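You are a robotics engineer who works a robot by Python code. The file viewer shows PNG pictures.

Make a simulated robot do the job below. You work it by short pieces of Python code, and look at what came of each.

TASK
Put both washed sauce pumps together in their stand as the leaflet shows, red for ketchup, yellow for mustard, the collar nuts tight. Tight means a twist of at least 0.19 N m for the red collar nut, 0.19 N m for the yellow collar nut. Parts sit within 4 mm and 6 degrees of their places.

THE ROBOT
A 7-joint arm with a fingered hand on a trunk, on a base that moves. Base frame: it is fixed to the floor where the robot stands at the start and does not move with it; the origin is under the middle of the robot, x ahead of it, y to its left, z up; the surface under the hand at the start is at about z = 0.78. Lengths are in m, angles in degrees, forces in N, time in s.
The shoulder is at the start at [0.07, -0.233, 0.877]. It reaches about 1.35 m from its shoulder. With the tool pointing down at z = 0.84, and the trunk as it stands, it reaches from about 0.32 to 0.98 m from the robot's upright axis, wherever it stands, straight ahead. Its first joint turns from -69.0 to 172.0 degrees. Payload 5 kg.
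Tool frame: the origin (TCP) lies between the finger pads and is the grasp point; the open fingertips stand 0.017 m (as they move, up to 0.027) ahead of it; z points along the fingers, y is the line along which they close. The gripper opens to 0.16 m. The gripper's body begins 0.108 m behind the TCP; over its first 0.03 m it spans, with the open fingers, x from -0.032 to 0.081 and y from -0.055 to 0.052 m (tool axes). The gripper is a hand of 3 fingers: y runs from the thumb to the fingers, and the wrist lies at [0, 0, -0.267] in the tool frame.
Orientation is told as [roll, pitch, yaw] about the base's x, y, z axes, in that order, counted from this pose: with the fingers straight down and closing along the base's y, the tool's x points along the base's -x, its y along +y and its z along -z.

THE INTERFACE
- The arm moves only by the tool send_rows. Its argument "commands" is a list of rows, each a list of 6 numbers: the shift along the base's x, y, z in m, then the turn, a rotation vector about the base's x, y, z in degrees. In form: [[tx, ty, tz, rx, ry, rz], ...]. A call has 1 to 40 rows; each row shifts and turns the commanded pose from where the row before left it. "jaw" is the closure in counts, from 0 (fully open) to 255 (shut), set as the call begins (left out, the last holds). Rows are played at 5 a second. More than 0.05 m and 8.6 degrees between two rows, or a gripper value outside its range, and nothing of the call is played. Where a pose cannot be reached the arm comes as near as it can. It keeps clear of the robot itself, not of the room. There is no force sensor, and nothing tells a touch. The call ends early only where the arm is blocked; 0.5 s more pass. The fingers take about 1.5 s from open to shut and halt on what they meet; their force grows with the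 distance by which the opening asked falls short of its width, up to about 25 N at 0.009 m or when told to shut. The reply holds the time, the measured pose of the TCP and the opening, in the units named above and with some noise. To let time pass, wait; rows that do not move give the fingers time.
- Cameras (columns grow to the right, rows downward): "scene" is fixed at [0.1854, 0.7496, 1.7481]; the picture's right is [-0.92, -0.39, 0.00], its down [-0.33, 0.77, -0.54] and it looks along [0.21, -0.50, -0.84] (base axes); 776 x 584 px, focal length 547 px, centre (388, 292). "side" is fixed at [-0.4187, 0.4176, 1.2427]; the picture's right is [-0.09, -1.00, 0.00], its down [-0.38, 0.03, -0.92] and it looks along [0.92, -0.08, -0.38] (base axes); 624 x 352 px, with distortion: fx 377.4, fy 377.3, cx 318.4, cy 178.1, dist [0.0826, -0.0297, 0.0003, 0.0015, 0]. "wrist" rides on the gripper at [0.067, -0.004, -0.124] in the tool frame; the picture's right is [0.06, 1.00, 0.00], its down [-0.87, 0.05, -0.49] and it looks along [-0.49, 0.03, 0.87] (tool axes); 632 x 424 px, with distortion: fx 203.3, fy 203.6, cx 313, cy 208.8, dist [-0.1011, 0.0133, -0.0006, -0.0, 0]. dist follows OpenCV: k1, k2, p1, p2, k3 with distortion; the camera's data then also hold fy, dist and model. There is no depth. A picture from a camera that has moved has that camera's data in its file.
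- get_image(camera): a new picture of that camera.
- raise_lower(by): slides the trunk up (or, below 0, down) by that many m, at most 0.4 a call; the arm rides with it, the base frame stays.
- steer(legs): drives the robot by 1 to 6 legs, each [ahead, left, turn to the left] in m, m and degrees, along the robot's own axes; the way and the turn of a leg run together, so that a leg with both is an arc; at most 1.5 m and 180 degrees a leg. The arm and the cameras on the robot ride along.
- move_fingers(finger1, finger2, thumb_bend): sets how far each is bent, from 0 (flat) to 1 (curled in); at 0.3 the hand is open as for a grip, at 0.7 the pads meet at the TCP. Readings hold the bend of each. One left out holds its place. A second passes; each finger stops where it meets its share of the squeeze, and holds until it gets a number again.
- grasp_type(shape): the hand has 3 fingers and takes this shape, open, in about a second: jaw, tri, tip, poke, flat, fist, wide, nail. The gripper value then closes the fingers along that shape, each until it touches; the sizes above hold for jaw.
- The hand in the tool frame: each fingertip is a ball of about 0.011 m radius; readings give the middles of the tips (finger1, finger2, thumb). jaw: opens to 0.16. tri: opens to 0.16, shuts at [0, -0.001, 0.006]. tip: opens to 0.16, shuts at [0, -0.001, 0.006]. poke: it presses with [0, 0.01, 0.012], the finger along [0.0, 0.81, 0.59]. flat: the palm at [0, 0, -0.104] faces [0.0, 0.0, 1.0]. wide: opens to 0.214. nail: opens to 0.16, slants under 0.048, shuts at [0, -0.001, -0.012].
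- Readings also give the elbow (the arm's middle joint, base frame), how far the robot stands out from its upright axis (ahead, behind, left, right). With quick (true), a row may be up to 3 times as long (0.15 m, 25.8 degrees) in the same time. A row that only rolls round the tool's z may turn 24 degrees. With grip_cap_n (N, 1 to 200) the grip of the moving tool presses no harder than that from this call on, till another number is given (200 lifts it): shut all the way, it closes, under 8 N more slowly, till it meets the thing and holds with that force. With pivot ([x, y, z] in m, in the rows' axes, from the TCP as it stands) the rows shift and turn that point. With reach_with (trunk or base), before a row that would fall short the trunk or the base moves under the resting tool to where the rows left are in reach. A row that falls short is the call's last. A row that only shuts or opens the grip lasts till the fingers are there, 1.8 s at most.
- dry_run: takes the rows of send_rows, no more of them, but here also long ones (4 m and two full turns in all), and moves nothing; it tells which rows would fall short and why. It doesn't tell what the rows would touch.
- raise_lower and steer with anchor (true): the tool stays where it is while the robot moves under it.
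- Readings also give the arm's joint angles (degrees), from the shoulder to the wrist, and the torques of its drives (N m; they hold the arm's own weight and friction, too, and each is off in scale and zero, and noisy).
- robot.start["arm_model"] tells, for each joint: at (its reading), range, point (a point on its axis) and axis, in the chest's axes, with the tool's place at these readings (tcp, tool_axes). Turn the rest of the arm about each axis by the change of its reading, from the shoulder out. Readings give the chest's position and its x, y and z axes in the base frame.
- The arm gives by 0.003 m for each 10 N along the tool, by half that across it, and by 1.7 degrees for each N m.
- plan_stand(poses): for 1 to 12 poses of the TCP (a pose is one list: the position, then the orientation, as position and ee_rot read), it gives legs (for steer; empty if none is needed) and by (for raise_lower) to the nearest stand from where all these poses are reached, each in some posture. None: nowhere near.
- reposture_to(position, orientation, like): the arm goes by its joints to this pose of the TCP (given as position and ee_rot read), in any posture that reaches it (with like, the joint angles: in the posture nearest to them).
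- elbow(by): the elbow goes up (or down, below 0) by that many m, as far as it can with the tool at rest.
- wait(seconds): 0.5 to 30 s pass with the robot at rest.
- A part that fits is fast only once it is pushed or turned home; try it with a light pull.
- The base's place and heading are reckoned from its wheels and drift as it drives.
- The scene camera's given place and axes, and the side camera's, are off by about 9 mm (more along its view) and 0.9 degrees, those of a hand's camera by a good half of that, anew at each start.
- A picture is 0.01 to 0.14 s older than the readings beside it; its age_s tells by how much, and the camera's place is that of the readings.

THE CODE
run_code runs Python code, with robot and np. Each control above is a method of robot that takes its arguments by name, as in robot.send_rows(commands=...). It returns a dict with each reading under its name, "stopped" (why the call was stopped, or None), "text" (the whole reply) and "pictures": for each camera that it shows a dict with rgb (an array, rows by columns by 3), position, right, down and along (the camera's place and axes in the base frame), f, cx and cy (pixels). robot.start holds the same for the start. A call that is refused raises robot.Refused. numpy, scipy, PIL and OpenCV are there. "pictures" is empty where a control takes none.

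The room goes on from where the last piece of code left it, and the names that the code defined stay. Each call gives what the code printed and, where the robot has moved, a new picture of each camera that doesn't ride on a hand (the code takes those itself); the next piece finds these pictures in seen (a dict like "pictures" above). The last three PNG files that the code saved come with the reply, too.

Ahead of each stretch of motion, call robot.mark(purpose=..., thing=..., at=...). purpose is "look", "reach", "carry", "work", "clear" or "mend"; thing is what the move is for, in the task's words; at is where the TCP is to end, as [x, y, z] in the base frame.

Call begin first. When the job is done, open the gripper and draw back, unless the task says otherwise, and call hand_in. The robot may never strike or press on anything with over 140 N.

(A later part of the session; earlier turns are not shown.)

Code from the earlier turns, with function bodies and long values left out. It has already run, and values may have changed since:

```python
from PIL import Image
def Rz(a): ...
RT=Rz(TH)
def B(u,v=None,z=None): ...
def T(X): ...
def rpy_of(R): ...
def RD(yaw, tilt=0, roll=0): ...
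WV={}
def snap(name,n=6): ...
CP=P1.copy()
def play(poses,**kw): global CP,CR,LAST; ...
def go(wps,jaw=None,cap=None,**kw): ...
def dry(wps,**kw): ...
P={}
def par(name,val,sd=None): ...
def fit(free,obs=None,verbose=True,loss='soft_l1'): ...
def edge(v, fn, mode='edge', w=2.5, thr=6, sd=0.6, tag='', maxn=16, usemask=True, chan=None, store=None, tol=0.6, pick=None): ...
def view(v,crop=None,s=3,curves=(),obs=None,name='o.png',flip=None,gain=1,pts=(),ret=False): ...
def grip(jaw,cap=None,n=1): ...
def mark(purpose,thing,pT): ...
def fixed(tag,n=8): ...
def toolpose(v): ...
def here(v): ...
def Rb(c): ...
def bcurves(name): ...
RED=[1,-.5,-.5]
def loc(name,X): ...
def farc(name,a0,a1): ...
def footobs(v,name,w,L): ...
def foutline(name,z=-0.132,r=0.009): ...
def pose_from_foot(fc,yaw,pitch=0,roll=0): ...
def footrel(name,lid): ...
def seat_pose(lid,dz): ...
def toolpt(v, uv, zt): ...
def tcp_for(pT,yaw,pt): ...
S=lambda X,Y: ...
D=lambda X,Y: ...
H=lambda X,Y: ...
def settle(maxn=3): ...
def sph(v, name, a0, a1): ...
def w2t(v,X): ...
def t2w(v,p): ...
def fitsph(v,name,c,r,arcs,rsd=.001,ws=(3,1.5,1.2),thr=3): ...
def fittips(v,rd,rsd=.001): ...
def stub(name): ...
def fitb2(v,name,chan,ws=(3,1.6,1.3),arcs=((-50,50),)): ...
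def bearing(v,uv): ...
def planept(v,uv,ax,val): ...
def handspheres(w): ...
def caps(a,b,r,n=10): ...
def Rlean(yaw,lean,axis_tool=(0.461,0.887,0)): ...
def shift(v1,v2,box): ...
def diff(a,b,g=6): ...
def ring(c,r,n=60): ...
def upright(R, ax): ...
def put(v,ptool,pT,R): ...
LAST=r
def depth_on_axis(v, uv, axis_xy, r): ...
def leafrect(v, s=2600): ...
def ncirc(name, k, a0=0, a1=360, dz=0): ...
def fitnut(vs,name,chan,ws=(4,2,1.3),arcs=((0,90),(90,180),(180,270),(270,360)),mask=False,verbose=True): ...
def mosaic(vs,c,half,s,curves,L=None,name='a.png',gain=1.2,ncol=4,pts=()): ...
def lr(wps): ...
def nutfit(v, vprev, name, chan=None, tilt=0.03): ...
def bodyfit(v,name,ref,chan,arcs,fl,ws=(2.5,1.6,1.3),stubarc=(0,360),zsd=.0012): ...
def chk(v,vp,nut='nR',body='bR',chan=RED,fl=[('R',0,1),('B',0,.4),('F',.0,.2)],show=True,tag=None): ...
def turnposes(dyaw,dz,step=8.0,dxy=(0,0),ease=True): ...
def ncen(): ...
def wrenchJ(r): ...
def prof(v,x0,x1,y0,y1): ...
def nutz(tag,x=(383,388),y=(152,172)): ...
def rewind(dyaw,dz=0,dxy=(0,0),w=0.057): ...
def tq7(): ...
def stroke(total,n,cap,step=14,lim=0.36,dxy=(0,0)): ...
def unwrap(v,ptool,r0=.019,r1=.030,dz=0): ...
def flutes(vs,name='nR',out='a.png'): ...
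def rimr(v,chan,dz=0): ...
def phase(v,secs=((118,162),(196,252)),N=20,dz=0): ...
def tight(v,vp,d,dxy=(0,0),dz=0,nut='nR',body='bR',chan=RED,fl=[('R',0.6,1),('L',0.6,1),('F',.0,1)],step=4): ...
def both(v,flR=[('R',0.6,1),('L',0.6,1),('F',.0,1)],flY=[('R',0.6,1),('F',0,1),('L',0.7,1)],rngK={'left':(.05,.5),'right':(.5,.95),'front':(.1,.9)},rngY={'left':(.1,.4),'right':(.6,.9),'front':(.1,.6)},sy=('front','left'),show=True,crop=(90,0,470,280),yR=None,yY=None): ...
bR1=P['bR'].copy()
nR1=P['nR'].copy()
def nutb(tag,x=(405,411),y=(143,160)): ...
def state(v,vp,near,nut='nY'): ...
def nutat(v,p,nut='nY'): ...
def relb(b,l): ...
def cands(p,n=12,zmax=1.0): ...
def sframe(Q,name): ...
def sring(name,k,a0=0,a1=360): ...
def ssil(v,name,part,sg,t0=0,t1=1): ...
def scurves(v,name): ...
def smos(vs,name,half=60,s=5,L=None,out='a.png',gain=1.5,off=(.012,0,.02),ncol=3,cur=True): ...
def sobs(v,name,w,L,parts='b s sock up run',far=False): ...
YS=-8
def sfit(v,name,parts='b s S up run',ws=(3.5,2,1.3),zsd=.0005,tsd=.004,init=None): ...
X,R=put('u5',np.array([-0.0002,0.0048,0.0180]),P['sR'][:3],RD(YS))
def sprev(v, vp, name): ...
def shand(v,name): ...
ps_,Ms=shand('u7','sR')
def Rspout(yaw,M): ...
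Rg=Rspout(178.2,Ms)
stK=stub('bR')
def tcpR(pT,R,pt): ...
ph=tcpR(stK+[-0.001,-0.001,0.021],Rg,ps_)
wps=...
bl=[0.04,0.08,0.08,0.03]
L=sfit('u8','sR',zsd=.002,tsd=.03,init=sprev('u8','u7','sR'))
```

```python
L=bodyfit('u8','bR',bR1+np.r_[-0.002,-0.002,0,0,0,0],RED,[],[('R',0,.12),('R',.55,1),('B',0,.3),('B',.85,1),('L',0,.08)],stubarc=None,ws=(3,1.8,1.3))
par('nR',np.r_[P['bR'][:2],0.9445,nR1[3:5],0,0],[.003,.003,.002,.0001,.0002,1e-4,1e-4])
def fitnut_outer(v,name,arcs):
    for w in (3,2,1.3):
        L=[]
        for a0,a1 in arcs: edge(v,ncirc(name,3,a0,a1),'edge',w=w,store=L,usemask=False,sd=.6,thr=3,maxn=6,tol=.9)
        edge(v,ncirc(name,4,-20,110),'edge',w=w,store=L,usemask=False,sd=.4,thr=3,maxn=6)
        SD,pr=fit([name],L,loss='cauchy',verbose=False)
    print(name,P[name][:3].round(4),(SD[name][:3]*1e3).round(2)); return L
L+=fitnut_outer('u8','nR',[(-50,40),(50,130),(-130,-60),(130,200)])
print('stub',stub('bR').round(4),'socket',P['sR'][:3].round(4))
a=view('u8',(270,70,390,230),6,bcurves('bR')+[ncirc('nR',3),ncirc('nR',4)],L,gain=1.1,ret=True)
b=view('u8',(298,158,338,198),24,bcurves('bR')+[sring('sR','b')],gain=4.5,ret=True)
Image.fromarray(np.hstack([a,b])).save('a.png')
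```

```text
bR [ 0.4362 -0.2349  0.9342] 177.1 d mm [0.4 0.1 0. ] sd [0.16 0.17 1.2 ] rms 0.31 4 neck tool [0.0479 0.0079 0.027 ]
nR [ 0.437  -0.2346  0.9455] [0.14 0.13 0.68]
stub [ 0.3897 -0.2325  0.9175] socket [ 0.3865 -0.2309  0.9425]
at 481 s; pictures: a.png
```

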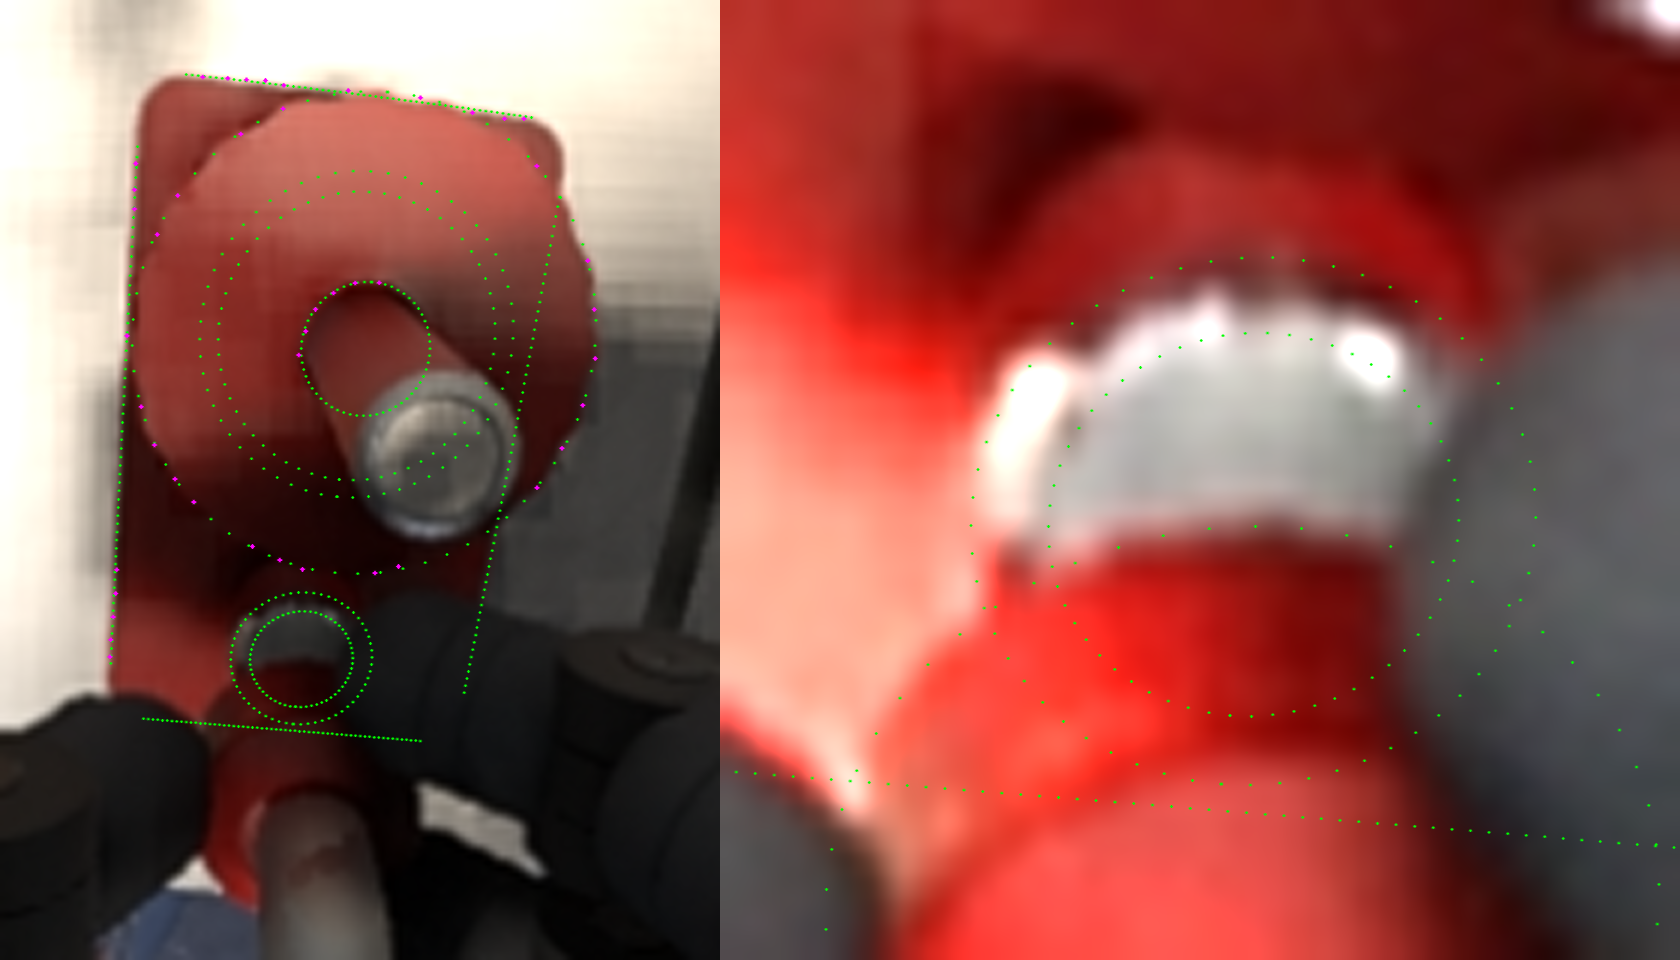

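```python
_,Ms=shand('u8','sR'); ps_=np.array([-0.0016,0.0049,0.0186])
Rg=Rspout(178.0,Ms)
X,R=put('u8',ps_,stub('bR')+[0,0,0.0035],Rg)
go([(X,R,0.01)])
snap('u9'); fixed('u9'); L=sfit('u9','sR',zsd=.002,tsd=.03,init=sprev('u9','u8','sR'))
FLK=[('R',0,.1),('R',.55,1),('B',0,.2),('B',.88,1),('L',0,.06)]
L+=bodyfit('u9','bR',P['bR'].copy(),RED,[],FLK,stubarc=None,ws=(3,1.8,1.3))
par('nR',np.r_[P['bR'][:2],0.9452,nR1[3:5],0,0],[.003,.003,.002,.0001,.0002,1e-4,1e-4])
L+=fitnut_outer('u9','nR',[(-50,40),(50,130),(-130,-60),(130,200)])
print('stub',stub('bR').round(4),'socket',P['sR'][:3].round(4),'stub tool',w2t('u9',stub('bR')).round(4))
a=view('u9',(260,50,400,242),5,bcurves('bR')+[ncirc('nR',3),ncirc('nR',4)]+scurves('u9','sR'),L,gain=1.1,ret=True)
b=view('u9',(298,162,338,202),24,bcurves('bR')+[sring('sR','b')],gain=4,ret=True)
Image.fromarray(np.hstack([a,b])).save('a.png')
mosaic(['Su9','Du9'],stK+[0,0,.005],24,15,[],name='b.png',gain=1.6)
```

```text
t 481.5 T [ 0.3933 -0.2283  0.9391] err mm [-1.4 -0.9  4.1] rot err [-0.1  0.3  0. ] w 0.0151 bend [0.67, 0.65, 0.67] stop None
   q [118.1, 35.3, -121.8, 139.3, -66.8, 4.4, -91.0] tq [27.69, -7.32, 20.27, -3.26, 0.17, -0.06, 0.21]
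sR [ 0.3913 -0.2334  0.9201] [178.32  -0.4    0.57] sd [0.51 0.24 0.81] [0.36 0.8  0.47] rms 0.27 8 tool [-0.0013  0.0049  0.0183] axis tool [-0.015  0.041 -0.999] tube tool [-1.    -0.002  0.015]
bR [ 0.4361 -0.2343  0.9342] 177.1 d mm [-0.1  0.6  0. ] sd [0.35 0.23 1.2 ] rms 0.39 2 neck tool [0.0434 0.0053 0.0039]
nR [ 0.4395 -0.2343  0.9455] [0.12 0.11 0.54]
stub [ 0.3896 -0.2319  0.9175] socket [ 0.3913 -0.2334  0.9201] stub tool [-0.0031  0.0034  0.0208]
at 482 s; pictures: scene, side, a.png, b.png
```

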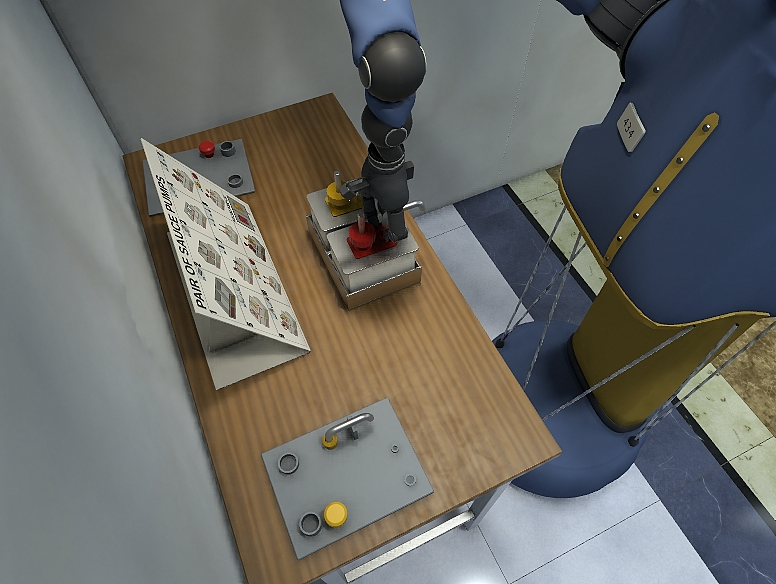

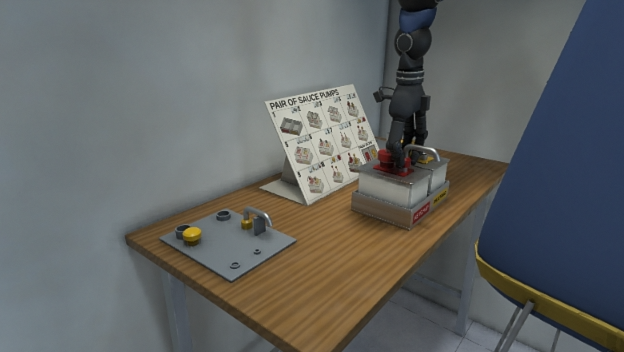

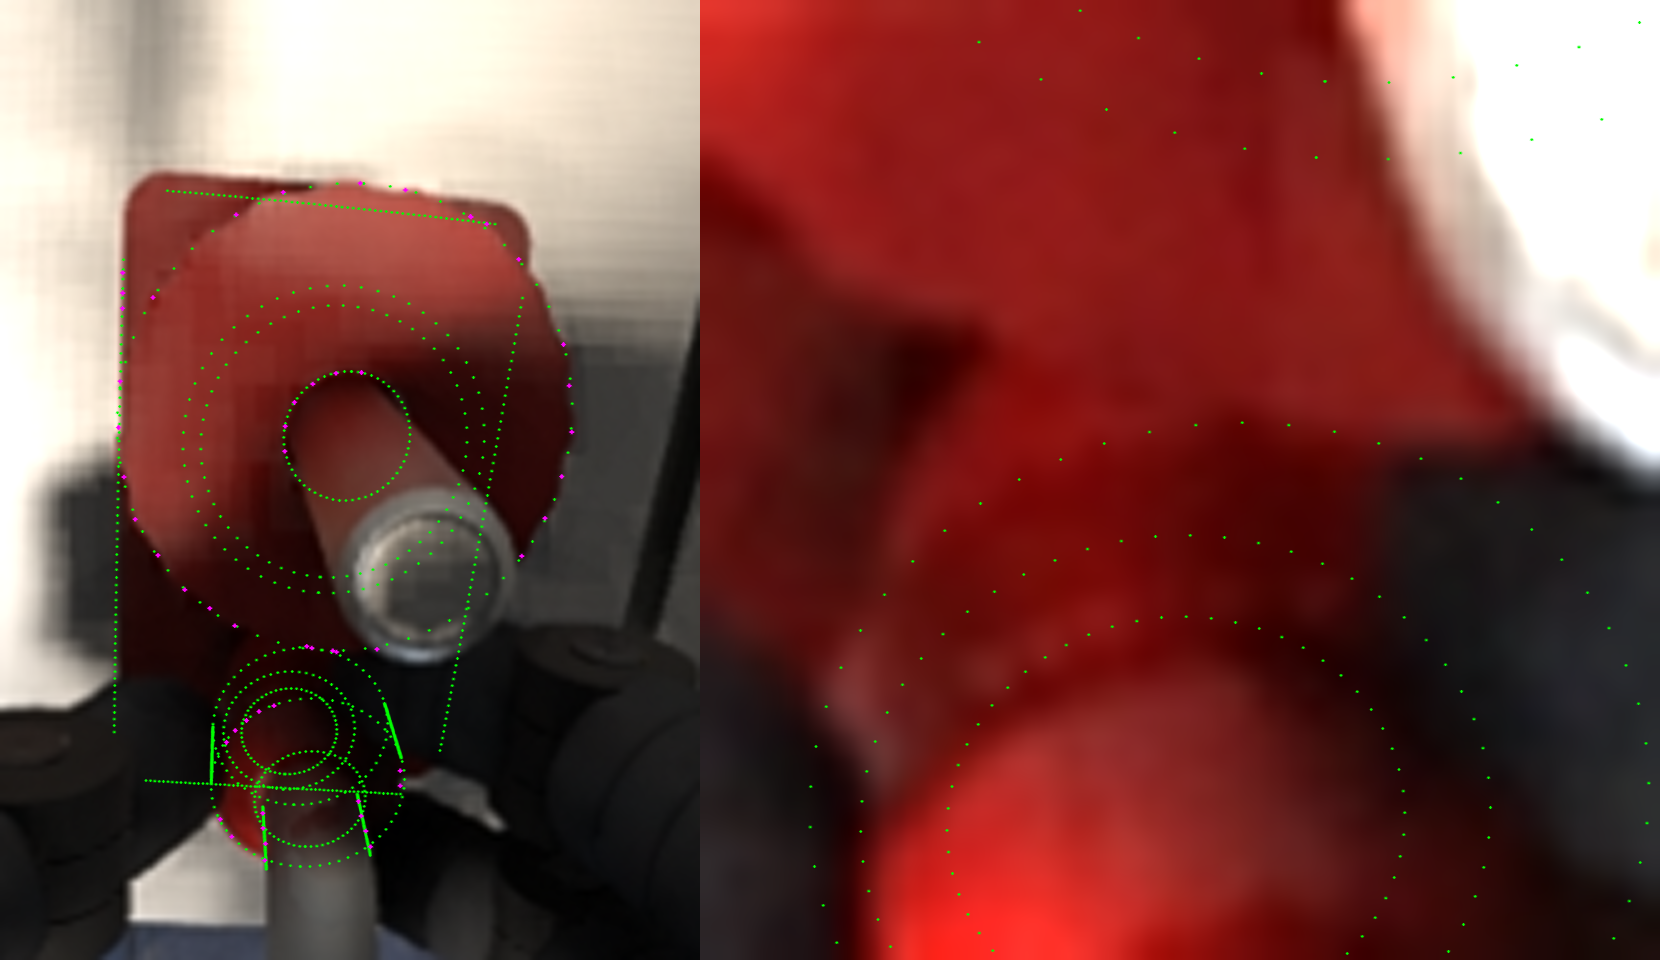

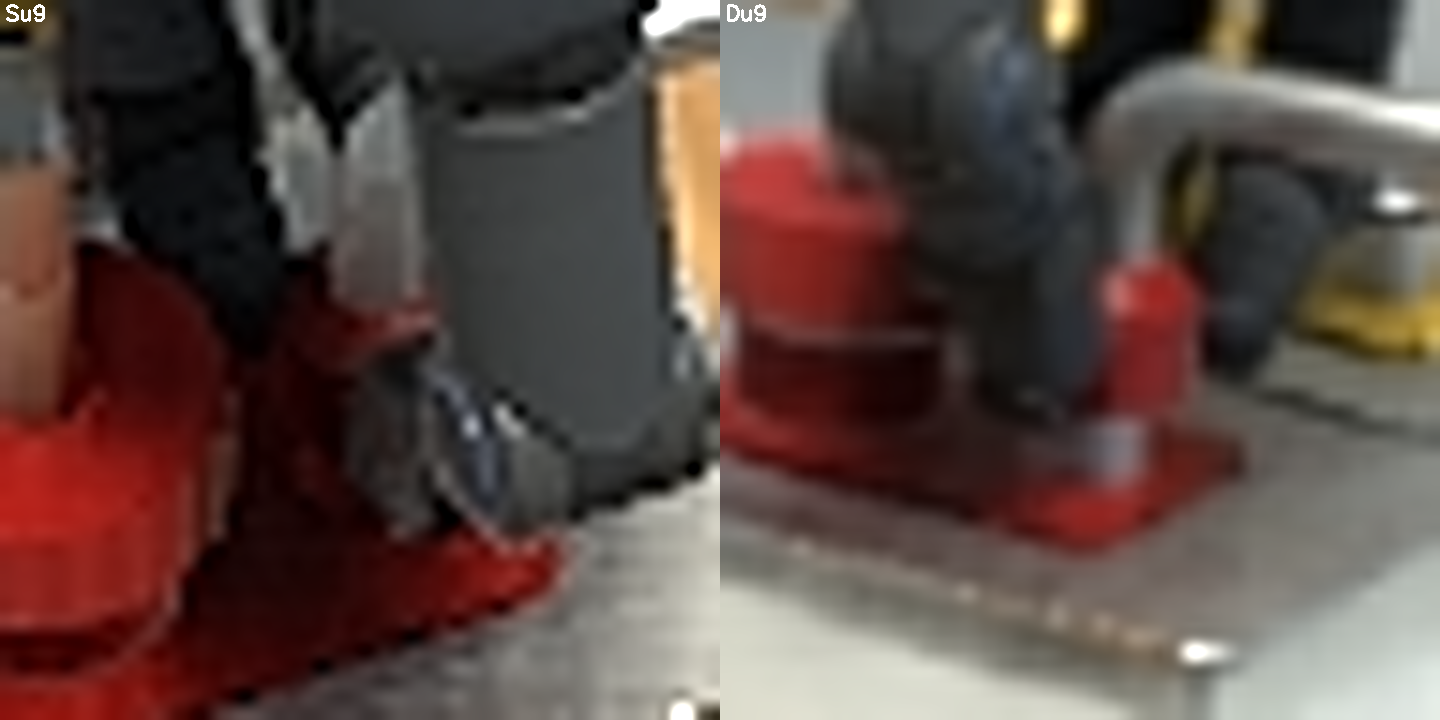

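```python
L=bodyfit('u9','bR',np.r_[P['nR'][:2]-[0.0004,0.0002],0.9345,P['bR'][3]],RED,[],[('R',0,.1),('R',.45,.7),('B',0,.25),('B',.9,1)],stubarc=None,ws=(2,1.5,1.3))
print('stub',stub('bR').round(4),'socket',P['sR'][:3].round(4),'stub tool',w2t('u9',stub('bR')).round(4),'nut tool',w2t('u9',P['nR'][:3]).round(4))
view('u9',(260,50,400,242),5,bcurves('bR')+[ncirc('nR',3),ncirc('nR',4)],L,gain=1.6,name='a.png')
st=stub('bR')
ims=[view(v,(388,150,420,178),22,cur,ret=True,gain=1.7) for v,cur in (('Du8',[ring(np.array([0.3897,-0.2324,0.9175])-[0,0,z],.0102,24) for z in (0,.0138)]),('Du9',[ring(st-[0,0,z],.0102,24) for z in (0,.0138)]+[sring('sR','b'),sring('sR','s')]))]
Image.fromarray(np.hstack(ims)).save('b.png')
def fclear(ps,neck_tool,tips,zb,zt):
    out=[]
    for tp,sg in zip(tips,(1,1,-1)):
        t=np.linspace(0,1,30)[:,None]; c=np.array(tp)+[-.0006,.0007,0]+t*[0,sg*.018,-.022]
        rho=np.hypot(c[:,0]-neck_tool[0],c[:,1]-neck_tool[1])-.0245; dz=np.clip(c[:,2]-zb,0,None)+np.clip(zt-c[:,2],0,None)
        out.append(float((np.hypot(rho,dz)-(.0102 if sg>0 else .012)-.001*t[:,0]).min()))
    return np.round(np.array(out)*1e3,1)
tips=LAST['fingertips']
for dl in (0,5,10,14):
    a=np.radians(2.4-dl); n=ps_[:2]+.0466*np.array([np.cos(a),np.sin(a)])
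    print(dl,[ (d,fclear(ps_,n,tips,0.0186-0.009-d/1e3,0.0186-0.0275-d/1e3)[0]) for d in (-3,0,3,6,8,10,12,14)])
```

```text
bR [ 0.4385 -0.2344  0.9345] 177.36 d mm [-0.7  0.  -0. ] sd [0.11 0.2  1.2 ] rms 0.07 3 neck tool [0.0458 0.0054 0.0036]
stub [ 0.3919 -0.2323  0.9178] socket [ 0.3913 -0.2334  0.9201] stub tool [-0.0007  0.0037  0.0205] nut tool [ 0.0467  0.0057 -0.0074]
0 [(-3, np.float64(-2.4)), (0, np.float64(-2.4)), (3, np.float64(-2.4)), (6, np.float64(-2.0)), (8, np.float64(-1.5)), (10, np.float64(-1.0)), (12, np.float64(-0.4)), (14, np.float64(0.2))]
5 [(-3, np.float64(-0.8)), (0, np.float64(-0.8)), (3, np.float64(-0.8)), (6, np.float64(-0.5)), (8, np.float64(0.1)), (10, np.float64(0.8)), (12, np.float64(1.5)), (14, np.float64(2.2))]
10 [(-3, np.float64(0.9)), (0, np.float64(0.9)), (3, np.float64(0.9)), (6, np.float64(1.1)), (8, np.float64(1.7)), (10, np.float64(2.5)), (12, np.float64(3.3)), (14, np.float64(4.1))]
14 [(-3, np.float64(2.2)), (0, np.float64(2.2)), (3, np.float64(2.2)), (6, np.float64(2.5)), (8, np.float64(3.0)), (10, np.float64(3.8)), (12, np.float64(4.6)), (14, np.float64(5.5))]
at 482 s; pictures: a.png, b.png
```

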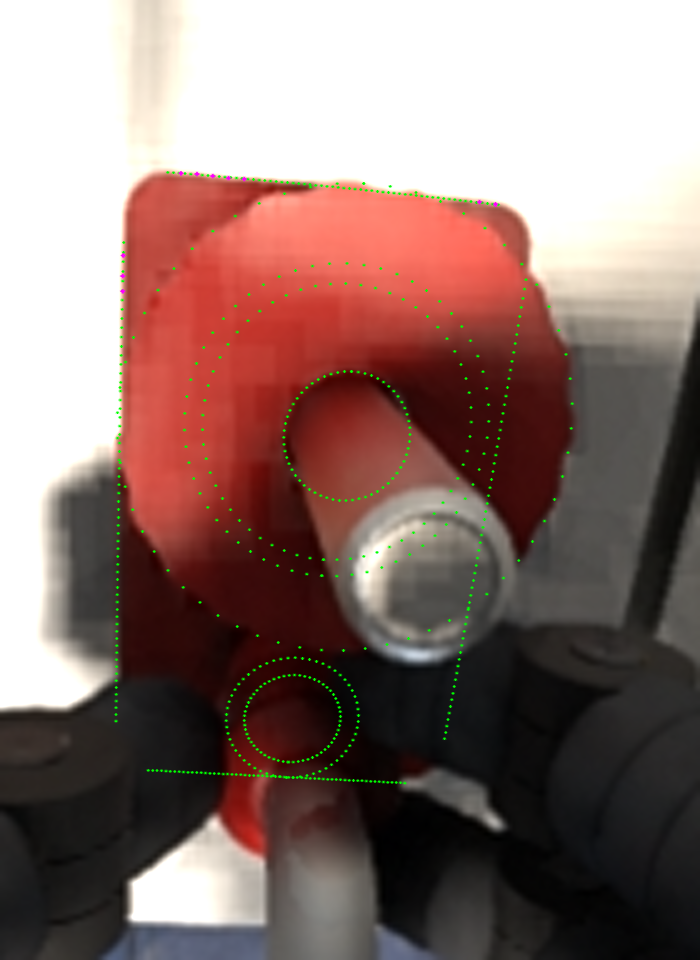

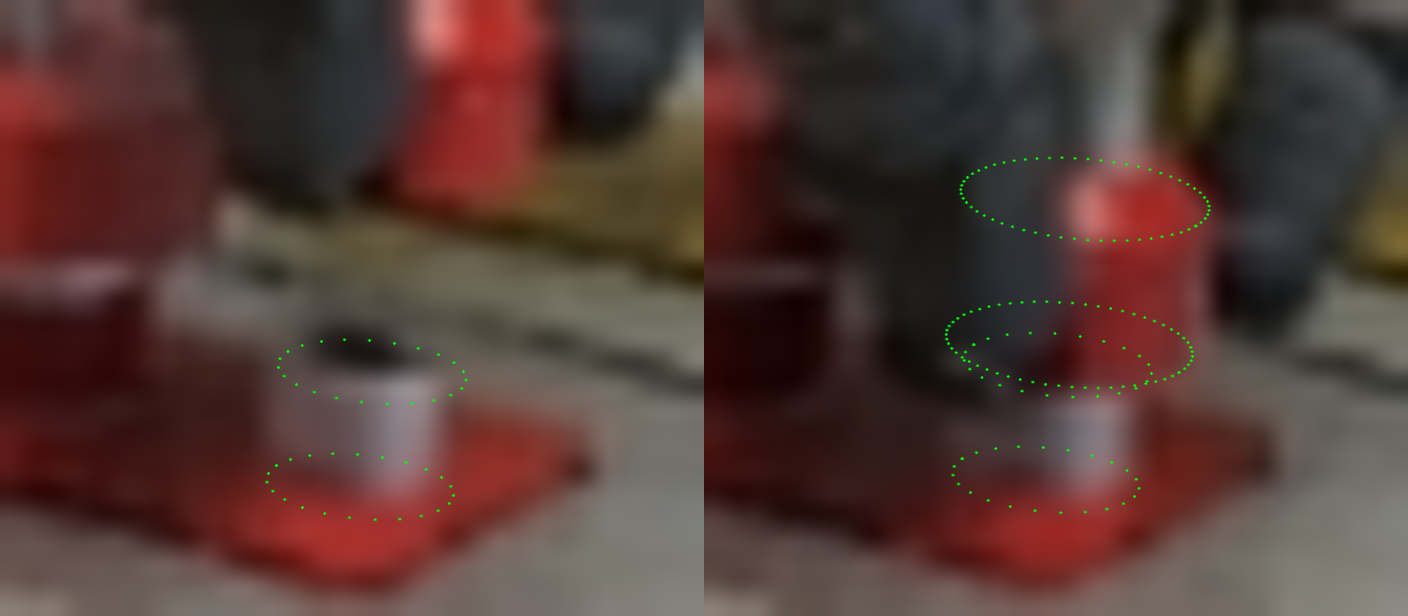

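```python
PV=ps_.copy()
play(turnposes(-10,0.0005,step=5,dxy=(0.0010,0.0012),ease=False))
def sstate(v,vp,sp='sR',body='bR',nut='nR',chan=RED,fl=[('R',0,.1),('R',.45,.7),('B',0,.25),('B',.9,1)],n1=None,crop=(250,50,400,242)):
    snap(v); fixed(v); L=sfit(v,sp,zsd=.002,tsd=.03,init=sprev(v,vp,sp),parts='s S up run')
    par(nut,np.r_[P[nut][:2],0.9452,P[nut][3:5],0,0],[.003,.003,.002,.0001,.0002,1e-4,1e-4])
    L+=fitnut_outer(v,nut,[(-50,40),(50,130),(-130,-60),(130,200)])
    L+=bodyfit(v,body,np.r_[P[nut][:2]-[0.0007,0.0002],P[nut][2]-0.011,P[body][3]],chan,[],fl,stubarc=None,ws=(2.5,1.5,1.3))
    print('stub',stub(body).round(4),'socket',P[sp][:3].round(4),'stub tool',w2t(v,stub(body)).round(4),'nut tool',w2t(v,P[nut][:3]).round(4),LAST['fingertips'])
    view(v,crop,5,bcurves(body)+[ncirc(nut,3),ncirc(nut,4)]+scurves(v,sp),L,gain=1.4,name='a.png')
    mosaic(['S'+v,'D'+v],stub(body)+[0,0,.005],24,14,[],name='b.png',gain=1.6)
sstate('v0','u9')
```

```text
t 482.4 T [ 0.3967 -0.2273  0.9395] err mm [ 0.1 -0.7  4. ] rot err [0.4 0.3 0. ] w 0.0151 bend [0.67, 0.65, 0.67] stop None
   q [117.8, 35.7, -121.3, 138.7, -67.1, 5.2, -81.7] tq [27.42, -8.38, 19.84, -2.67, -0.06, 0.3, 0.22]
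sR [ 0.3912 -0.2334  0.9197] [168.3    0.31   0.13] sd [0.78 0.26 0.89] [0.41 1.28 0.55] rms 0.27 7 tool [-0.002   0.0048  0.0196] axis tool [-0.003  0.044 -0.999] tube tool [-1.    -0.001  0.003]
nR [ 0.4385 -0.2355  0.945 ] [0.15 0.11 0.57]
bR [ 0.4367 -0.2355  0.934 ] 177.36 d mm [-1.1  0.2  0. ] sd [0.19 0.29 1.2 ] rms 0.07 2 neck tool [ 0.0429 -0.0017  0.0046]
stub [ 0.3902 -0.2333  0.9174] socket [ 0.3912 -0.2334  0.9197] stub tool [-0.003   0.0048  0.022 ] nut tool [ 0.0445 -0.0015 -0.0064] [[0.0151, 0.017, 0.0061], [-0.0146, 0.0212, 0.0058], [-0.0004, -0.0164, 0.0043]]
at 482 s; pictures: scene, side, a.png, b.png
```

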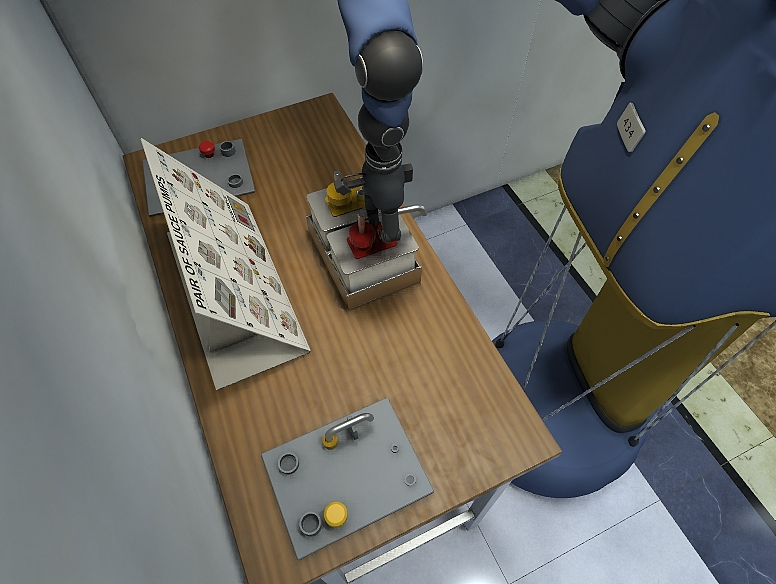

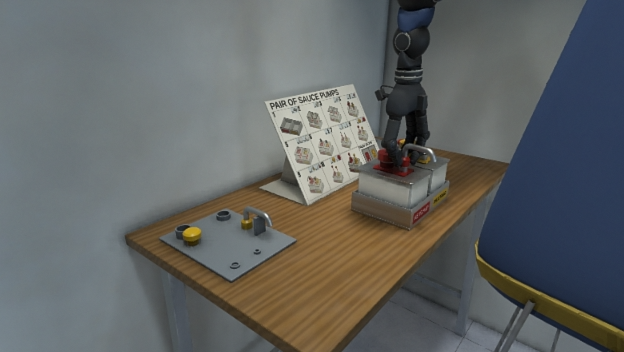

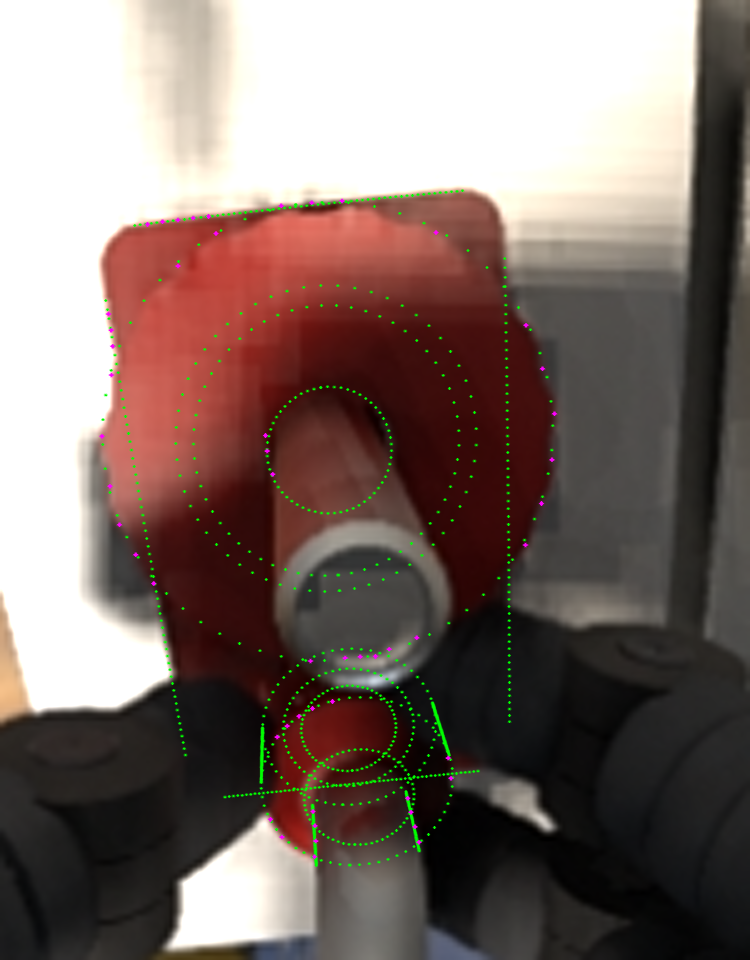

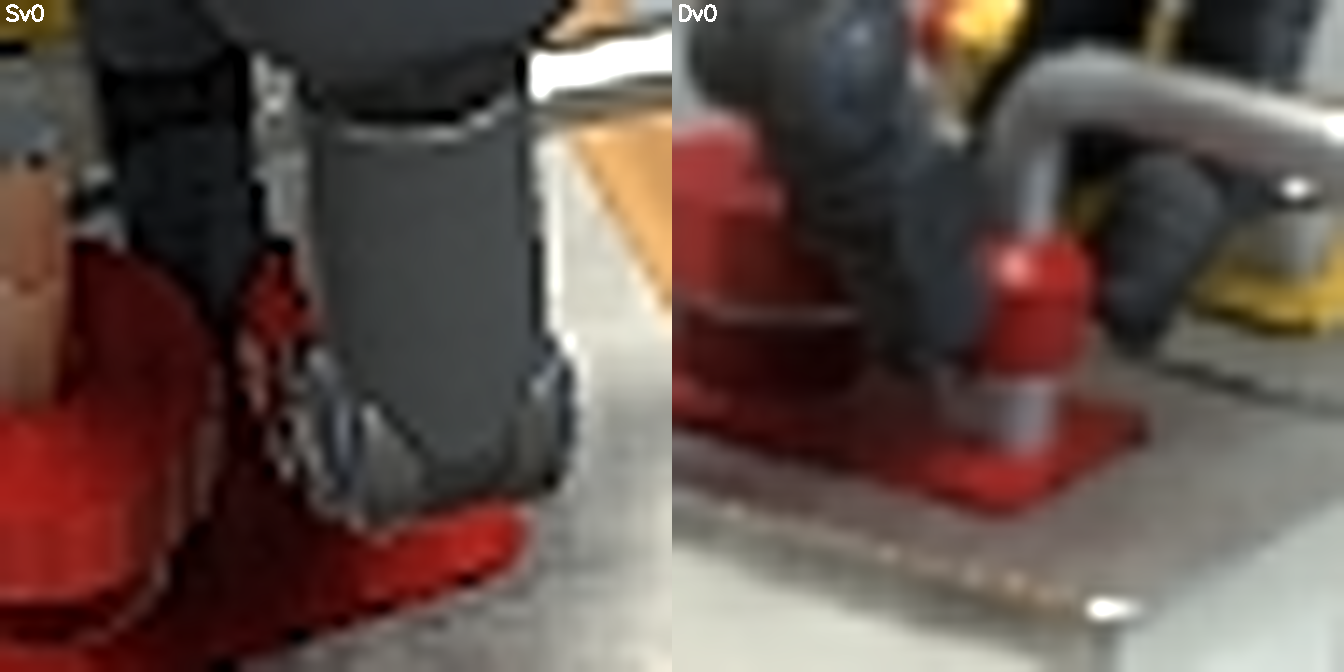

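```python
go([(CP+B(-0.0005,0,-0.007),None,0.0025)])
sstate('v1','v0')
```

```text
t 483.4 T [ 0.3971 -0.2266  0.931 ] err mm [1.  0.  2.5] rot err [0.3 0.3 0. ] w 0.015 bend [0.67, 0.65, 0.67] stop None
   q [116.9, 35.4, -121.5, 138.4, -67.0, 4.2, -81.9] tq [28.22, -7.3, 19.89, -1.73, 0.09, 0.23, 0.21]
sR [ 0.3915 -0.2315  0.9114] [168.44   0.74   0.61] sd [0.88 0.33 1.02] [0.42 1.31 0.64] rms 0.35 6 tool [-0.0025  0.0052  0.0193] axis tool [ 0.002  0.035 -0.999] tube tool [-1.     0.002 -0.002]
nR [ 0.4387 -0.2337  0.9451] [0.15 0.09 0.5 ]
bR [ 0.4376 -0.2334  0.9341] 177.34 d mm [-0.3  0.4  0. ] sd [0.19 0.29 1.2 ] rms 0.05 2 neck tool [ 0.0429 -0.0011 -0.0042]
stub [ 0.3911 -0.2313  0.9175] socket [ 0.3915 -0.2315  0.9114] stub tool [-0.003   0.0053  0.0133] nut tool [ 0.0438 -0.0006 -0.0151] [[0.0151, 0.017, 0.0061], [-0.0146, 0.0212, 0.0058], [-0.0004, -0.0164, 0.0043]]
at 483 s; pictures: scene, side, a.png, b.png
```

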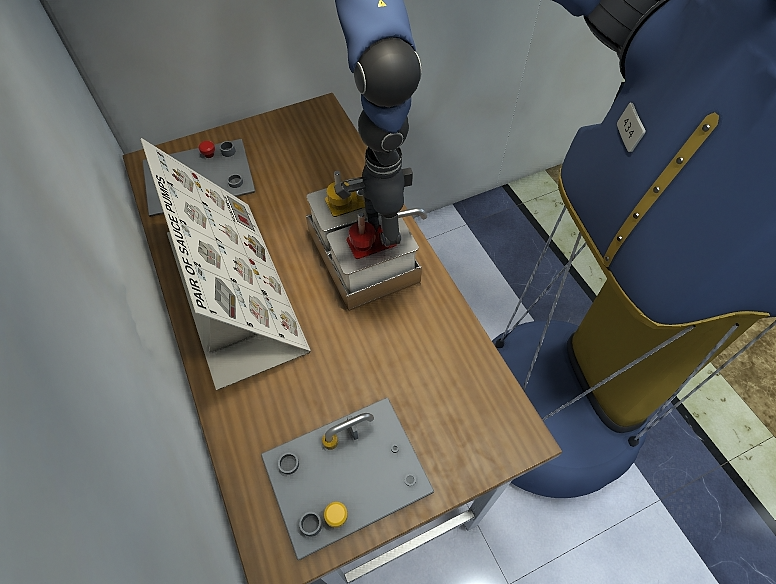

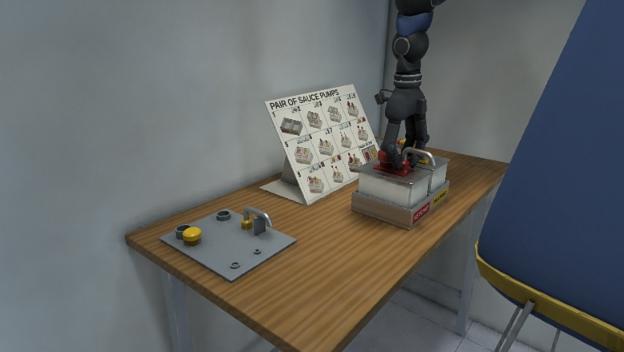

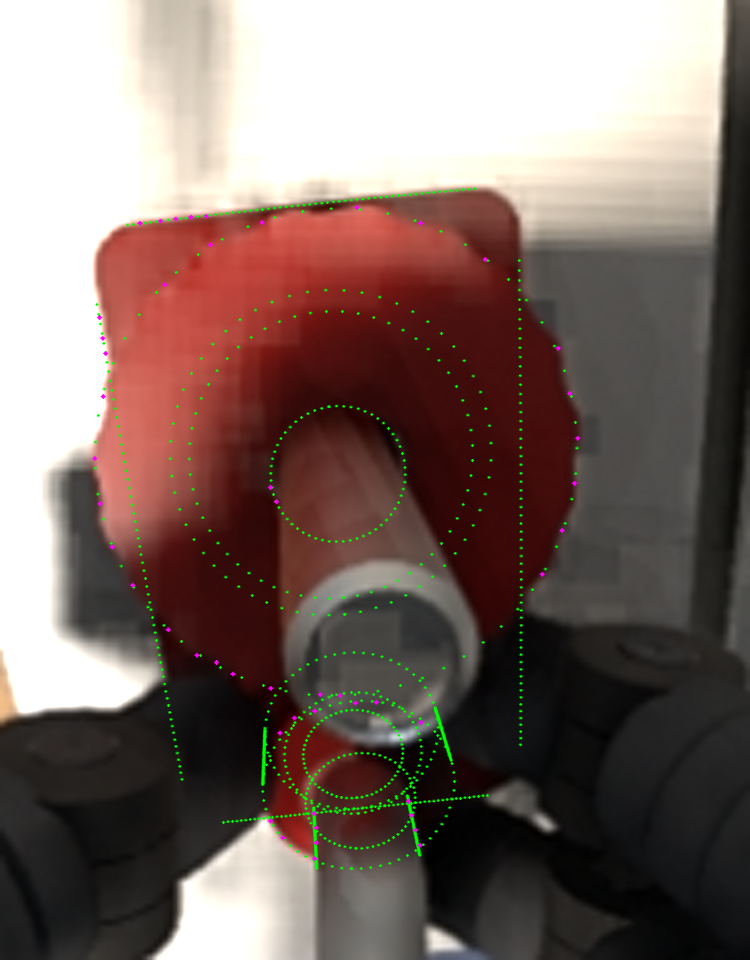

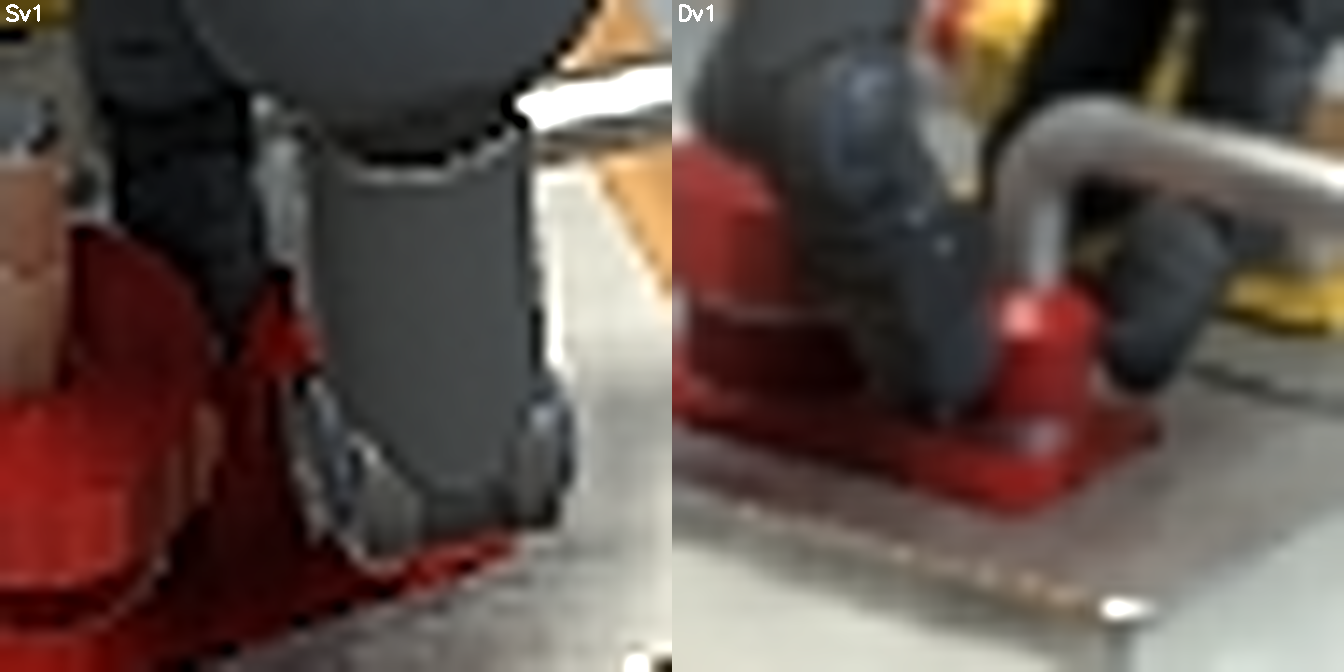

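```python
ps=turnposes(9.4,-0.0045,step=3.2,ease=False); X,R=ps[-1]
play(ps+[(X+[0,0,-0.002],R),(X+[0,0,-0.004],R)])
sstate('v2','v1')
```

```text
t 484.7 T [ 0.3948 -0.2266  0.9251] err mm [-0.4 -0.3  5.1] rot err [0.1 0.1 0. ] w 0.015 bend [0.67, 0.65, 0.67] stop None
   q [116.8, 35.1, -122.2, 138.9, -66.5, 2.9, -90.6] tq [25.16, -8.89, 17.79, 0.25, 1.08, 0.82, 0.21]
sR [ 0.3917 -0.2317  0.9065] [177.73   0.02   0.5 ] sd [0.79 0.25 0.92] [0.37 1.26 0.48] rms 0.22 6 tool [-0.0017  0.0053  0.0188] axis tool [-0.005  0.039 -0.999] tube tool [-1.    -0.001  0.005]
nR [ 0.4389 -0.2334  0.9449] [0.12 0.1  0.48]
bR [ 0.4379 -0.2336  0.9339] 177.44 d mm [-0.3 -0.1 -0. ] sd [0.1  0.17 1.2 ] rms 0.41 4 neck tool [ 0.0443  0.0068 -0.0087]
stub [ 0.3913 -0.2316  0.9172] socket [ 0.3917 -0.2317  0.9065] stub tool [-0.0022  0.0058  0.0082] nut tool [ 0.0453  0.007  -0.0197] [[0.0151, 0.017, 0.0061], [-0.0146, 0.0212, 0.0058], [-0.0004, -0.0164, 0.0043]]
at 485 s; pictures: scene, side, a.png, b.png
```

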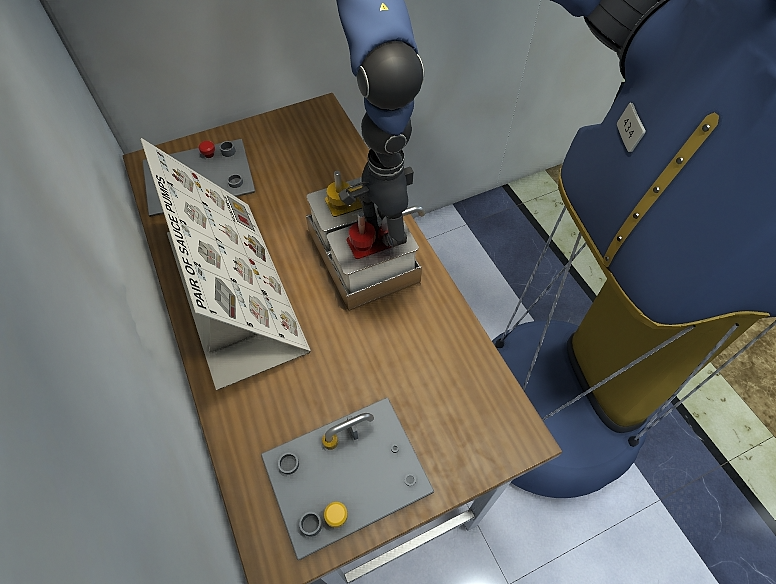

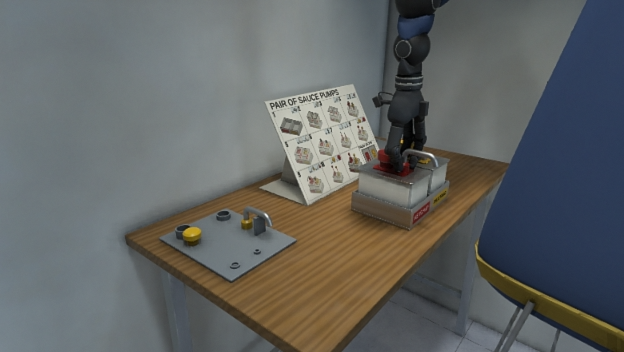

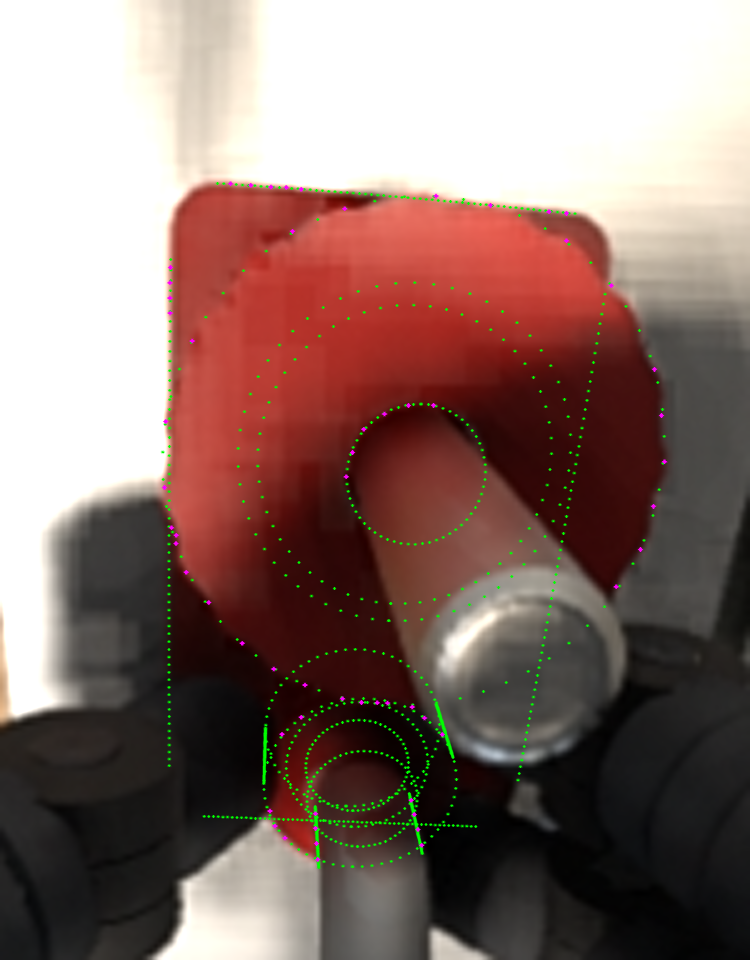

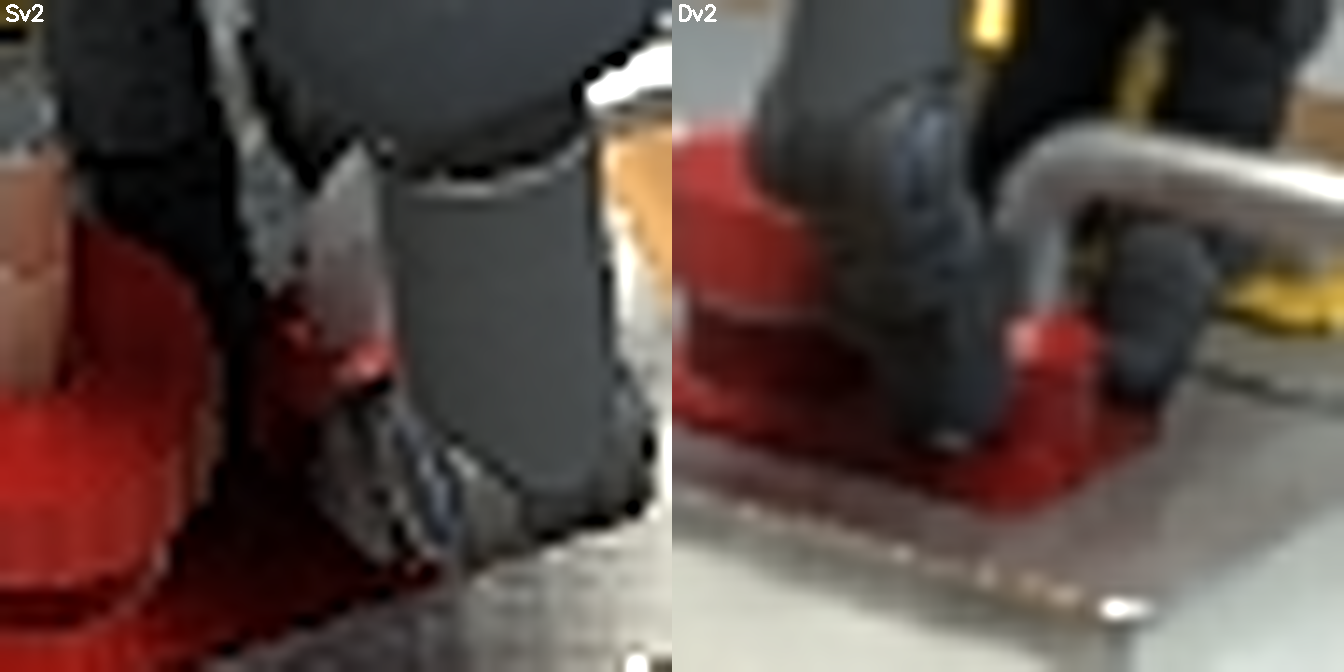

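```python
mark('work','red spout',T(CP)+[0,0,0.002])
go([(CP+B(0,-0.0003,-0.004),None,0.0015)])
sstate('v3','v2')
def tubez(v,x=(410,422),y=(140,165)): return WV[v]['rgb'][y[0]:y[1],x[0]:x[1]].mean((1,2)).round(0)
print(shift('Dv2','Dv3',(410,146,440,162)))
```

```text
t 485.4 T [ 0.3953 -0.2273  0.9247] err mm [ 0.2 -0.8  8.7] rot err [0.1 0.2 0.1] w 0.0156 bend [0.67, 0.65, 0.67] stop None
   q [116.6, 35.1, -122.2, 138.7, -66.5, 2.7, -90.8] tq [23.03, -8.55, 13.44, 0.49, 0.6, 0.61, 0.18]
sR [ 0.3923 -0.2326  0.9067] [177.59   0.02   0.42] sd [0.72 0.23 0.84] [0.37 1.19 0.44] rms 0.18 7 tool [-0.0016  0.0054  0.0181] axis tool [-0.005  0.041 -0.999] tube tool [-1.    -0.003  0.005]
nR [ 0.4388 -0.2341  0.9455] [0.13 0.11 0.47]
bR [ 0.4376 -0.2343  0.9345] 177.49 d mm [-0.4  0.  -0. ] sd [0.1  0.17 1.2 ] rms 0.4 4 neck tool [ 0.0437  0.0067 -0.0099]
stub [ 0.3911 -0.2323  0.9178] socket [ 0.3923 -0.2326  0.9067] stub tool [-0.0029  0.0057  0.007 ] nut tool [ 0.0447  0.007  -0.0209] [[0.0151, 0.017, 0.0061], [-0.0146, 0.0212, 0.0058], [-0.0004, -0.0164, 0.0043]]
(array([-0.23,  0.22]), 0.991)
at 485 s; pictures: scene, side, a.png, b.png
```

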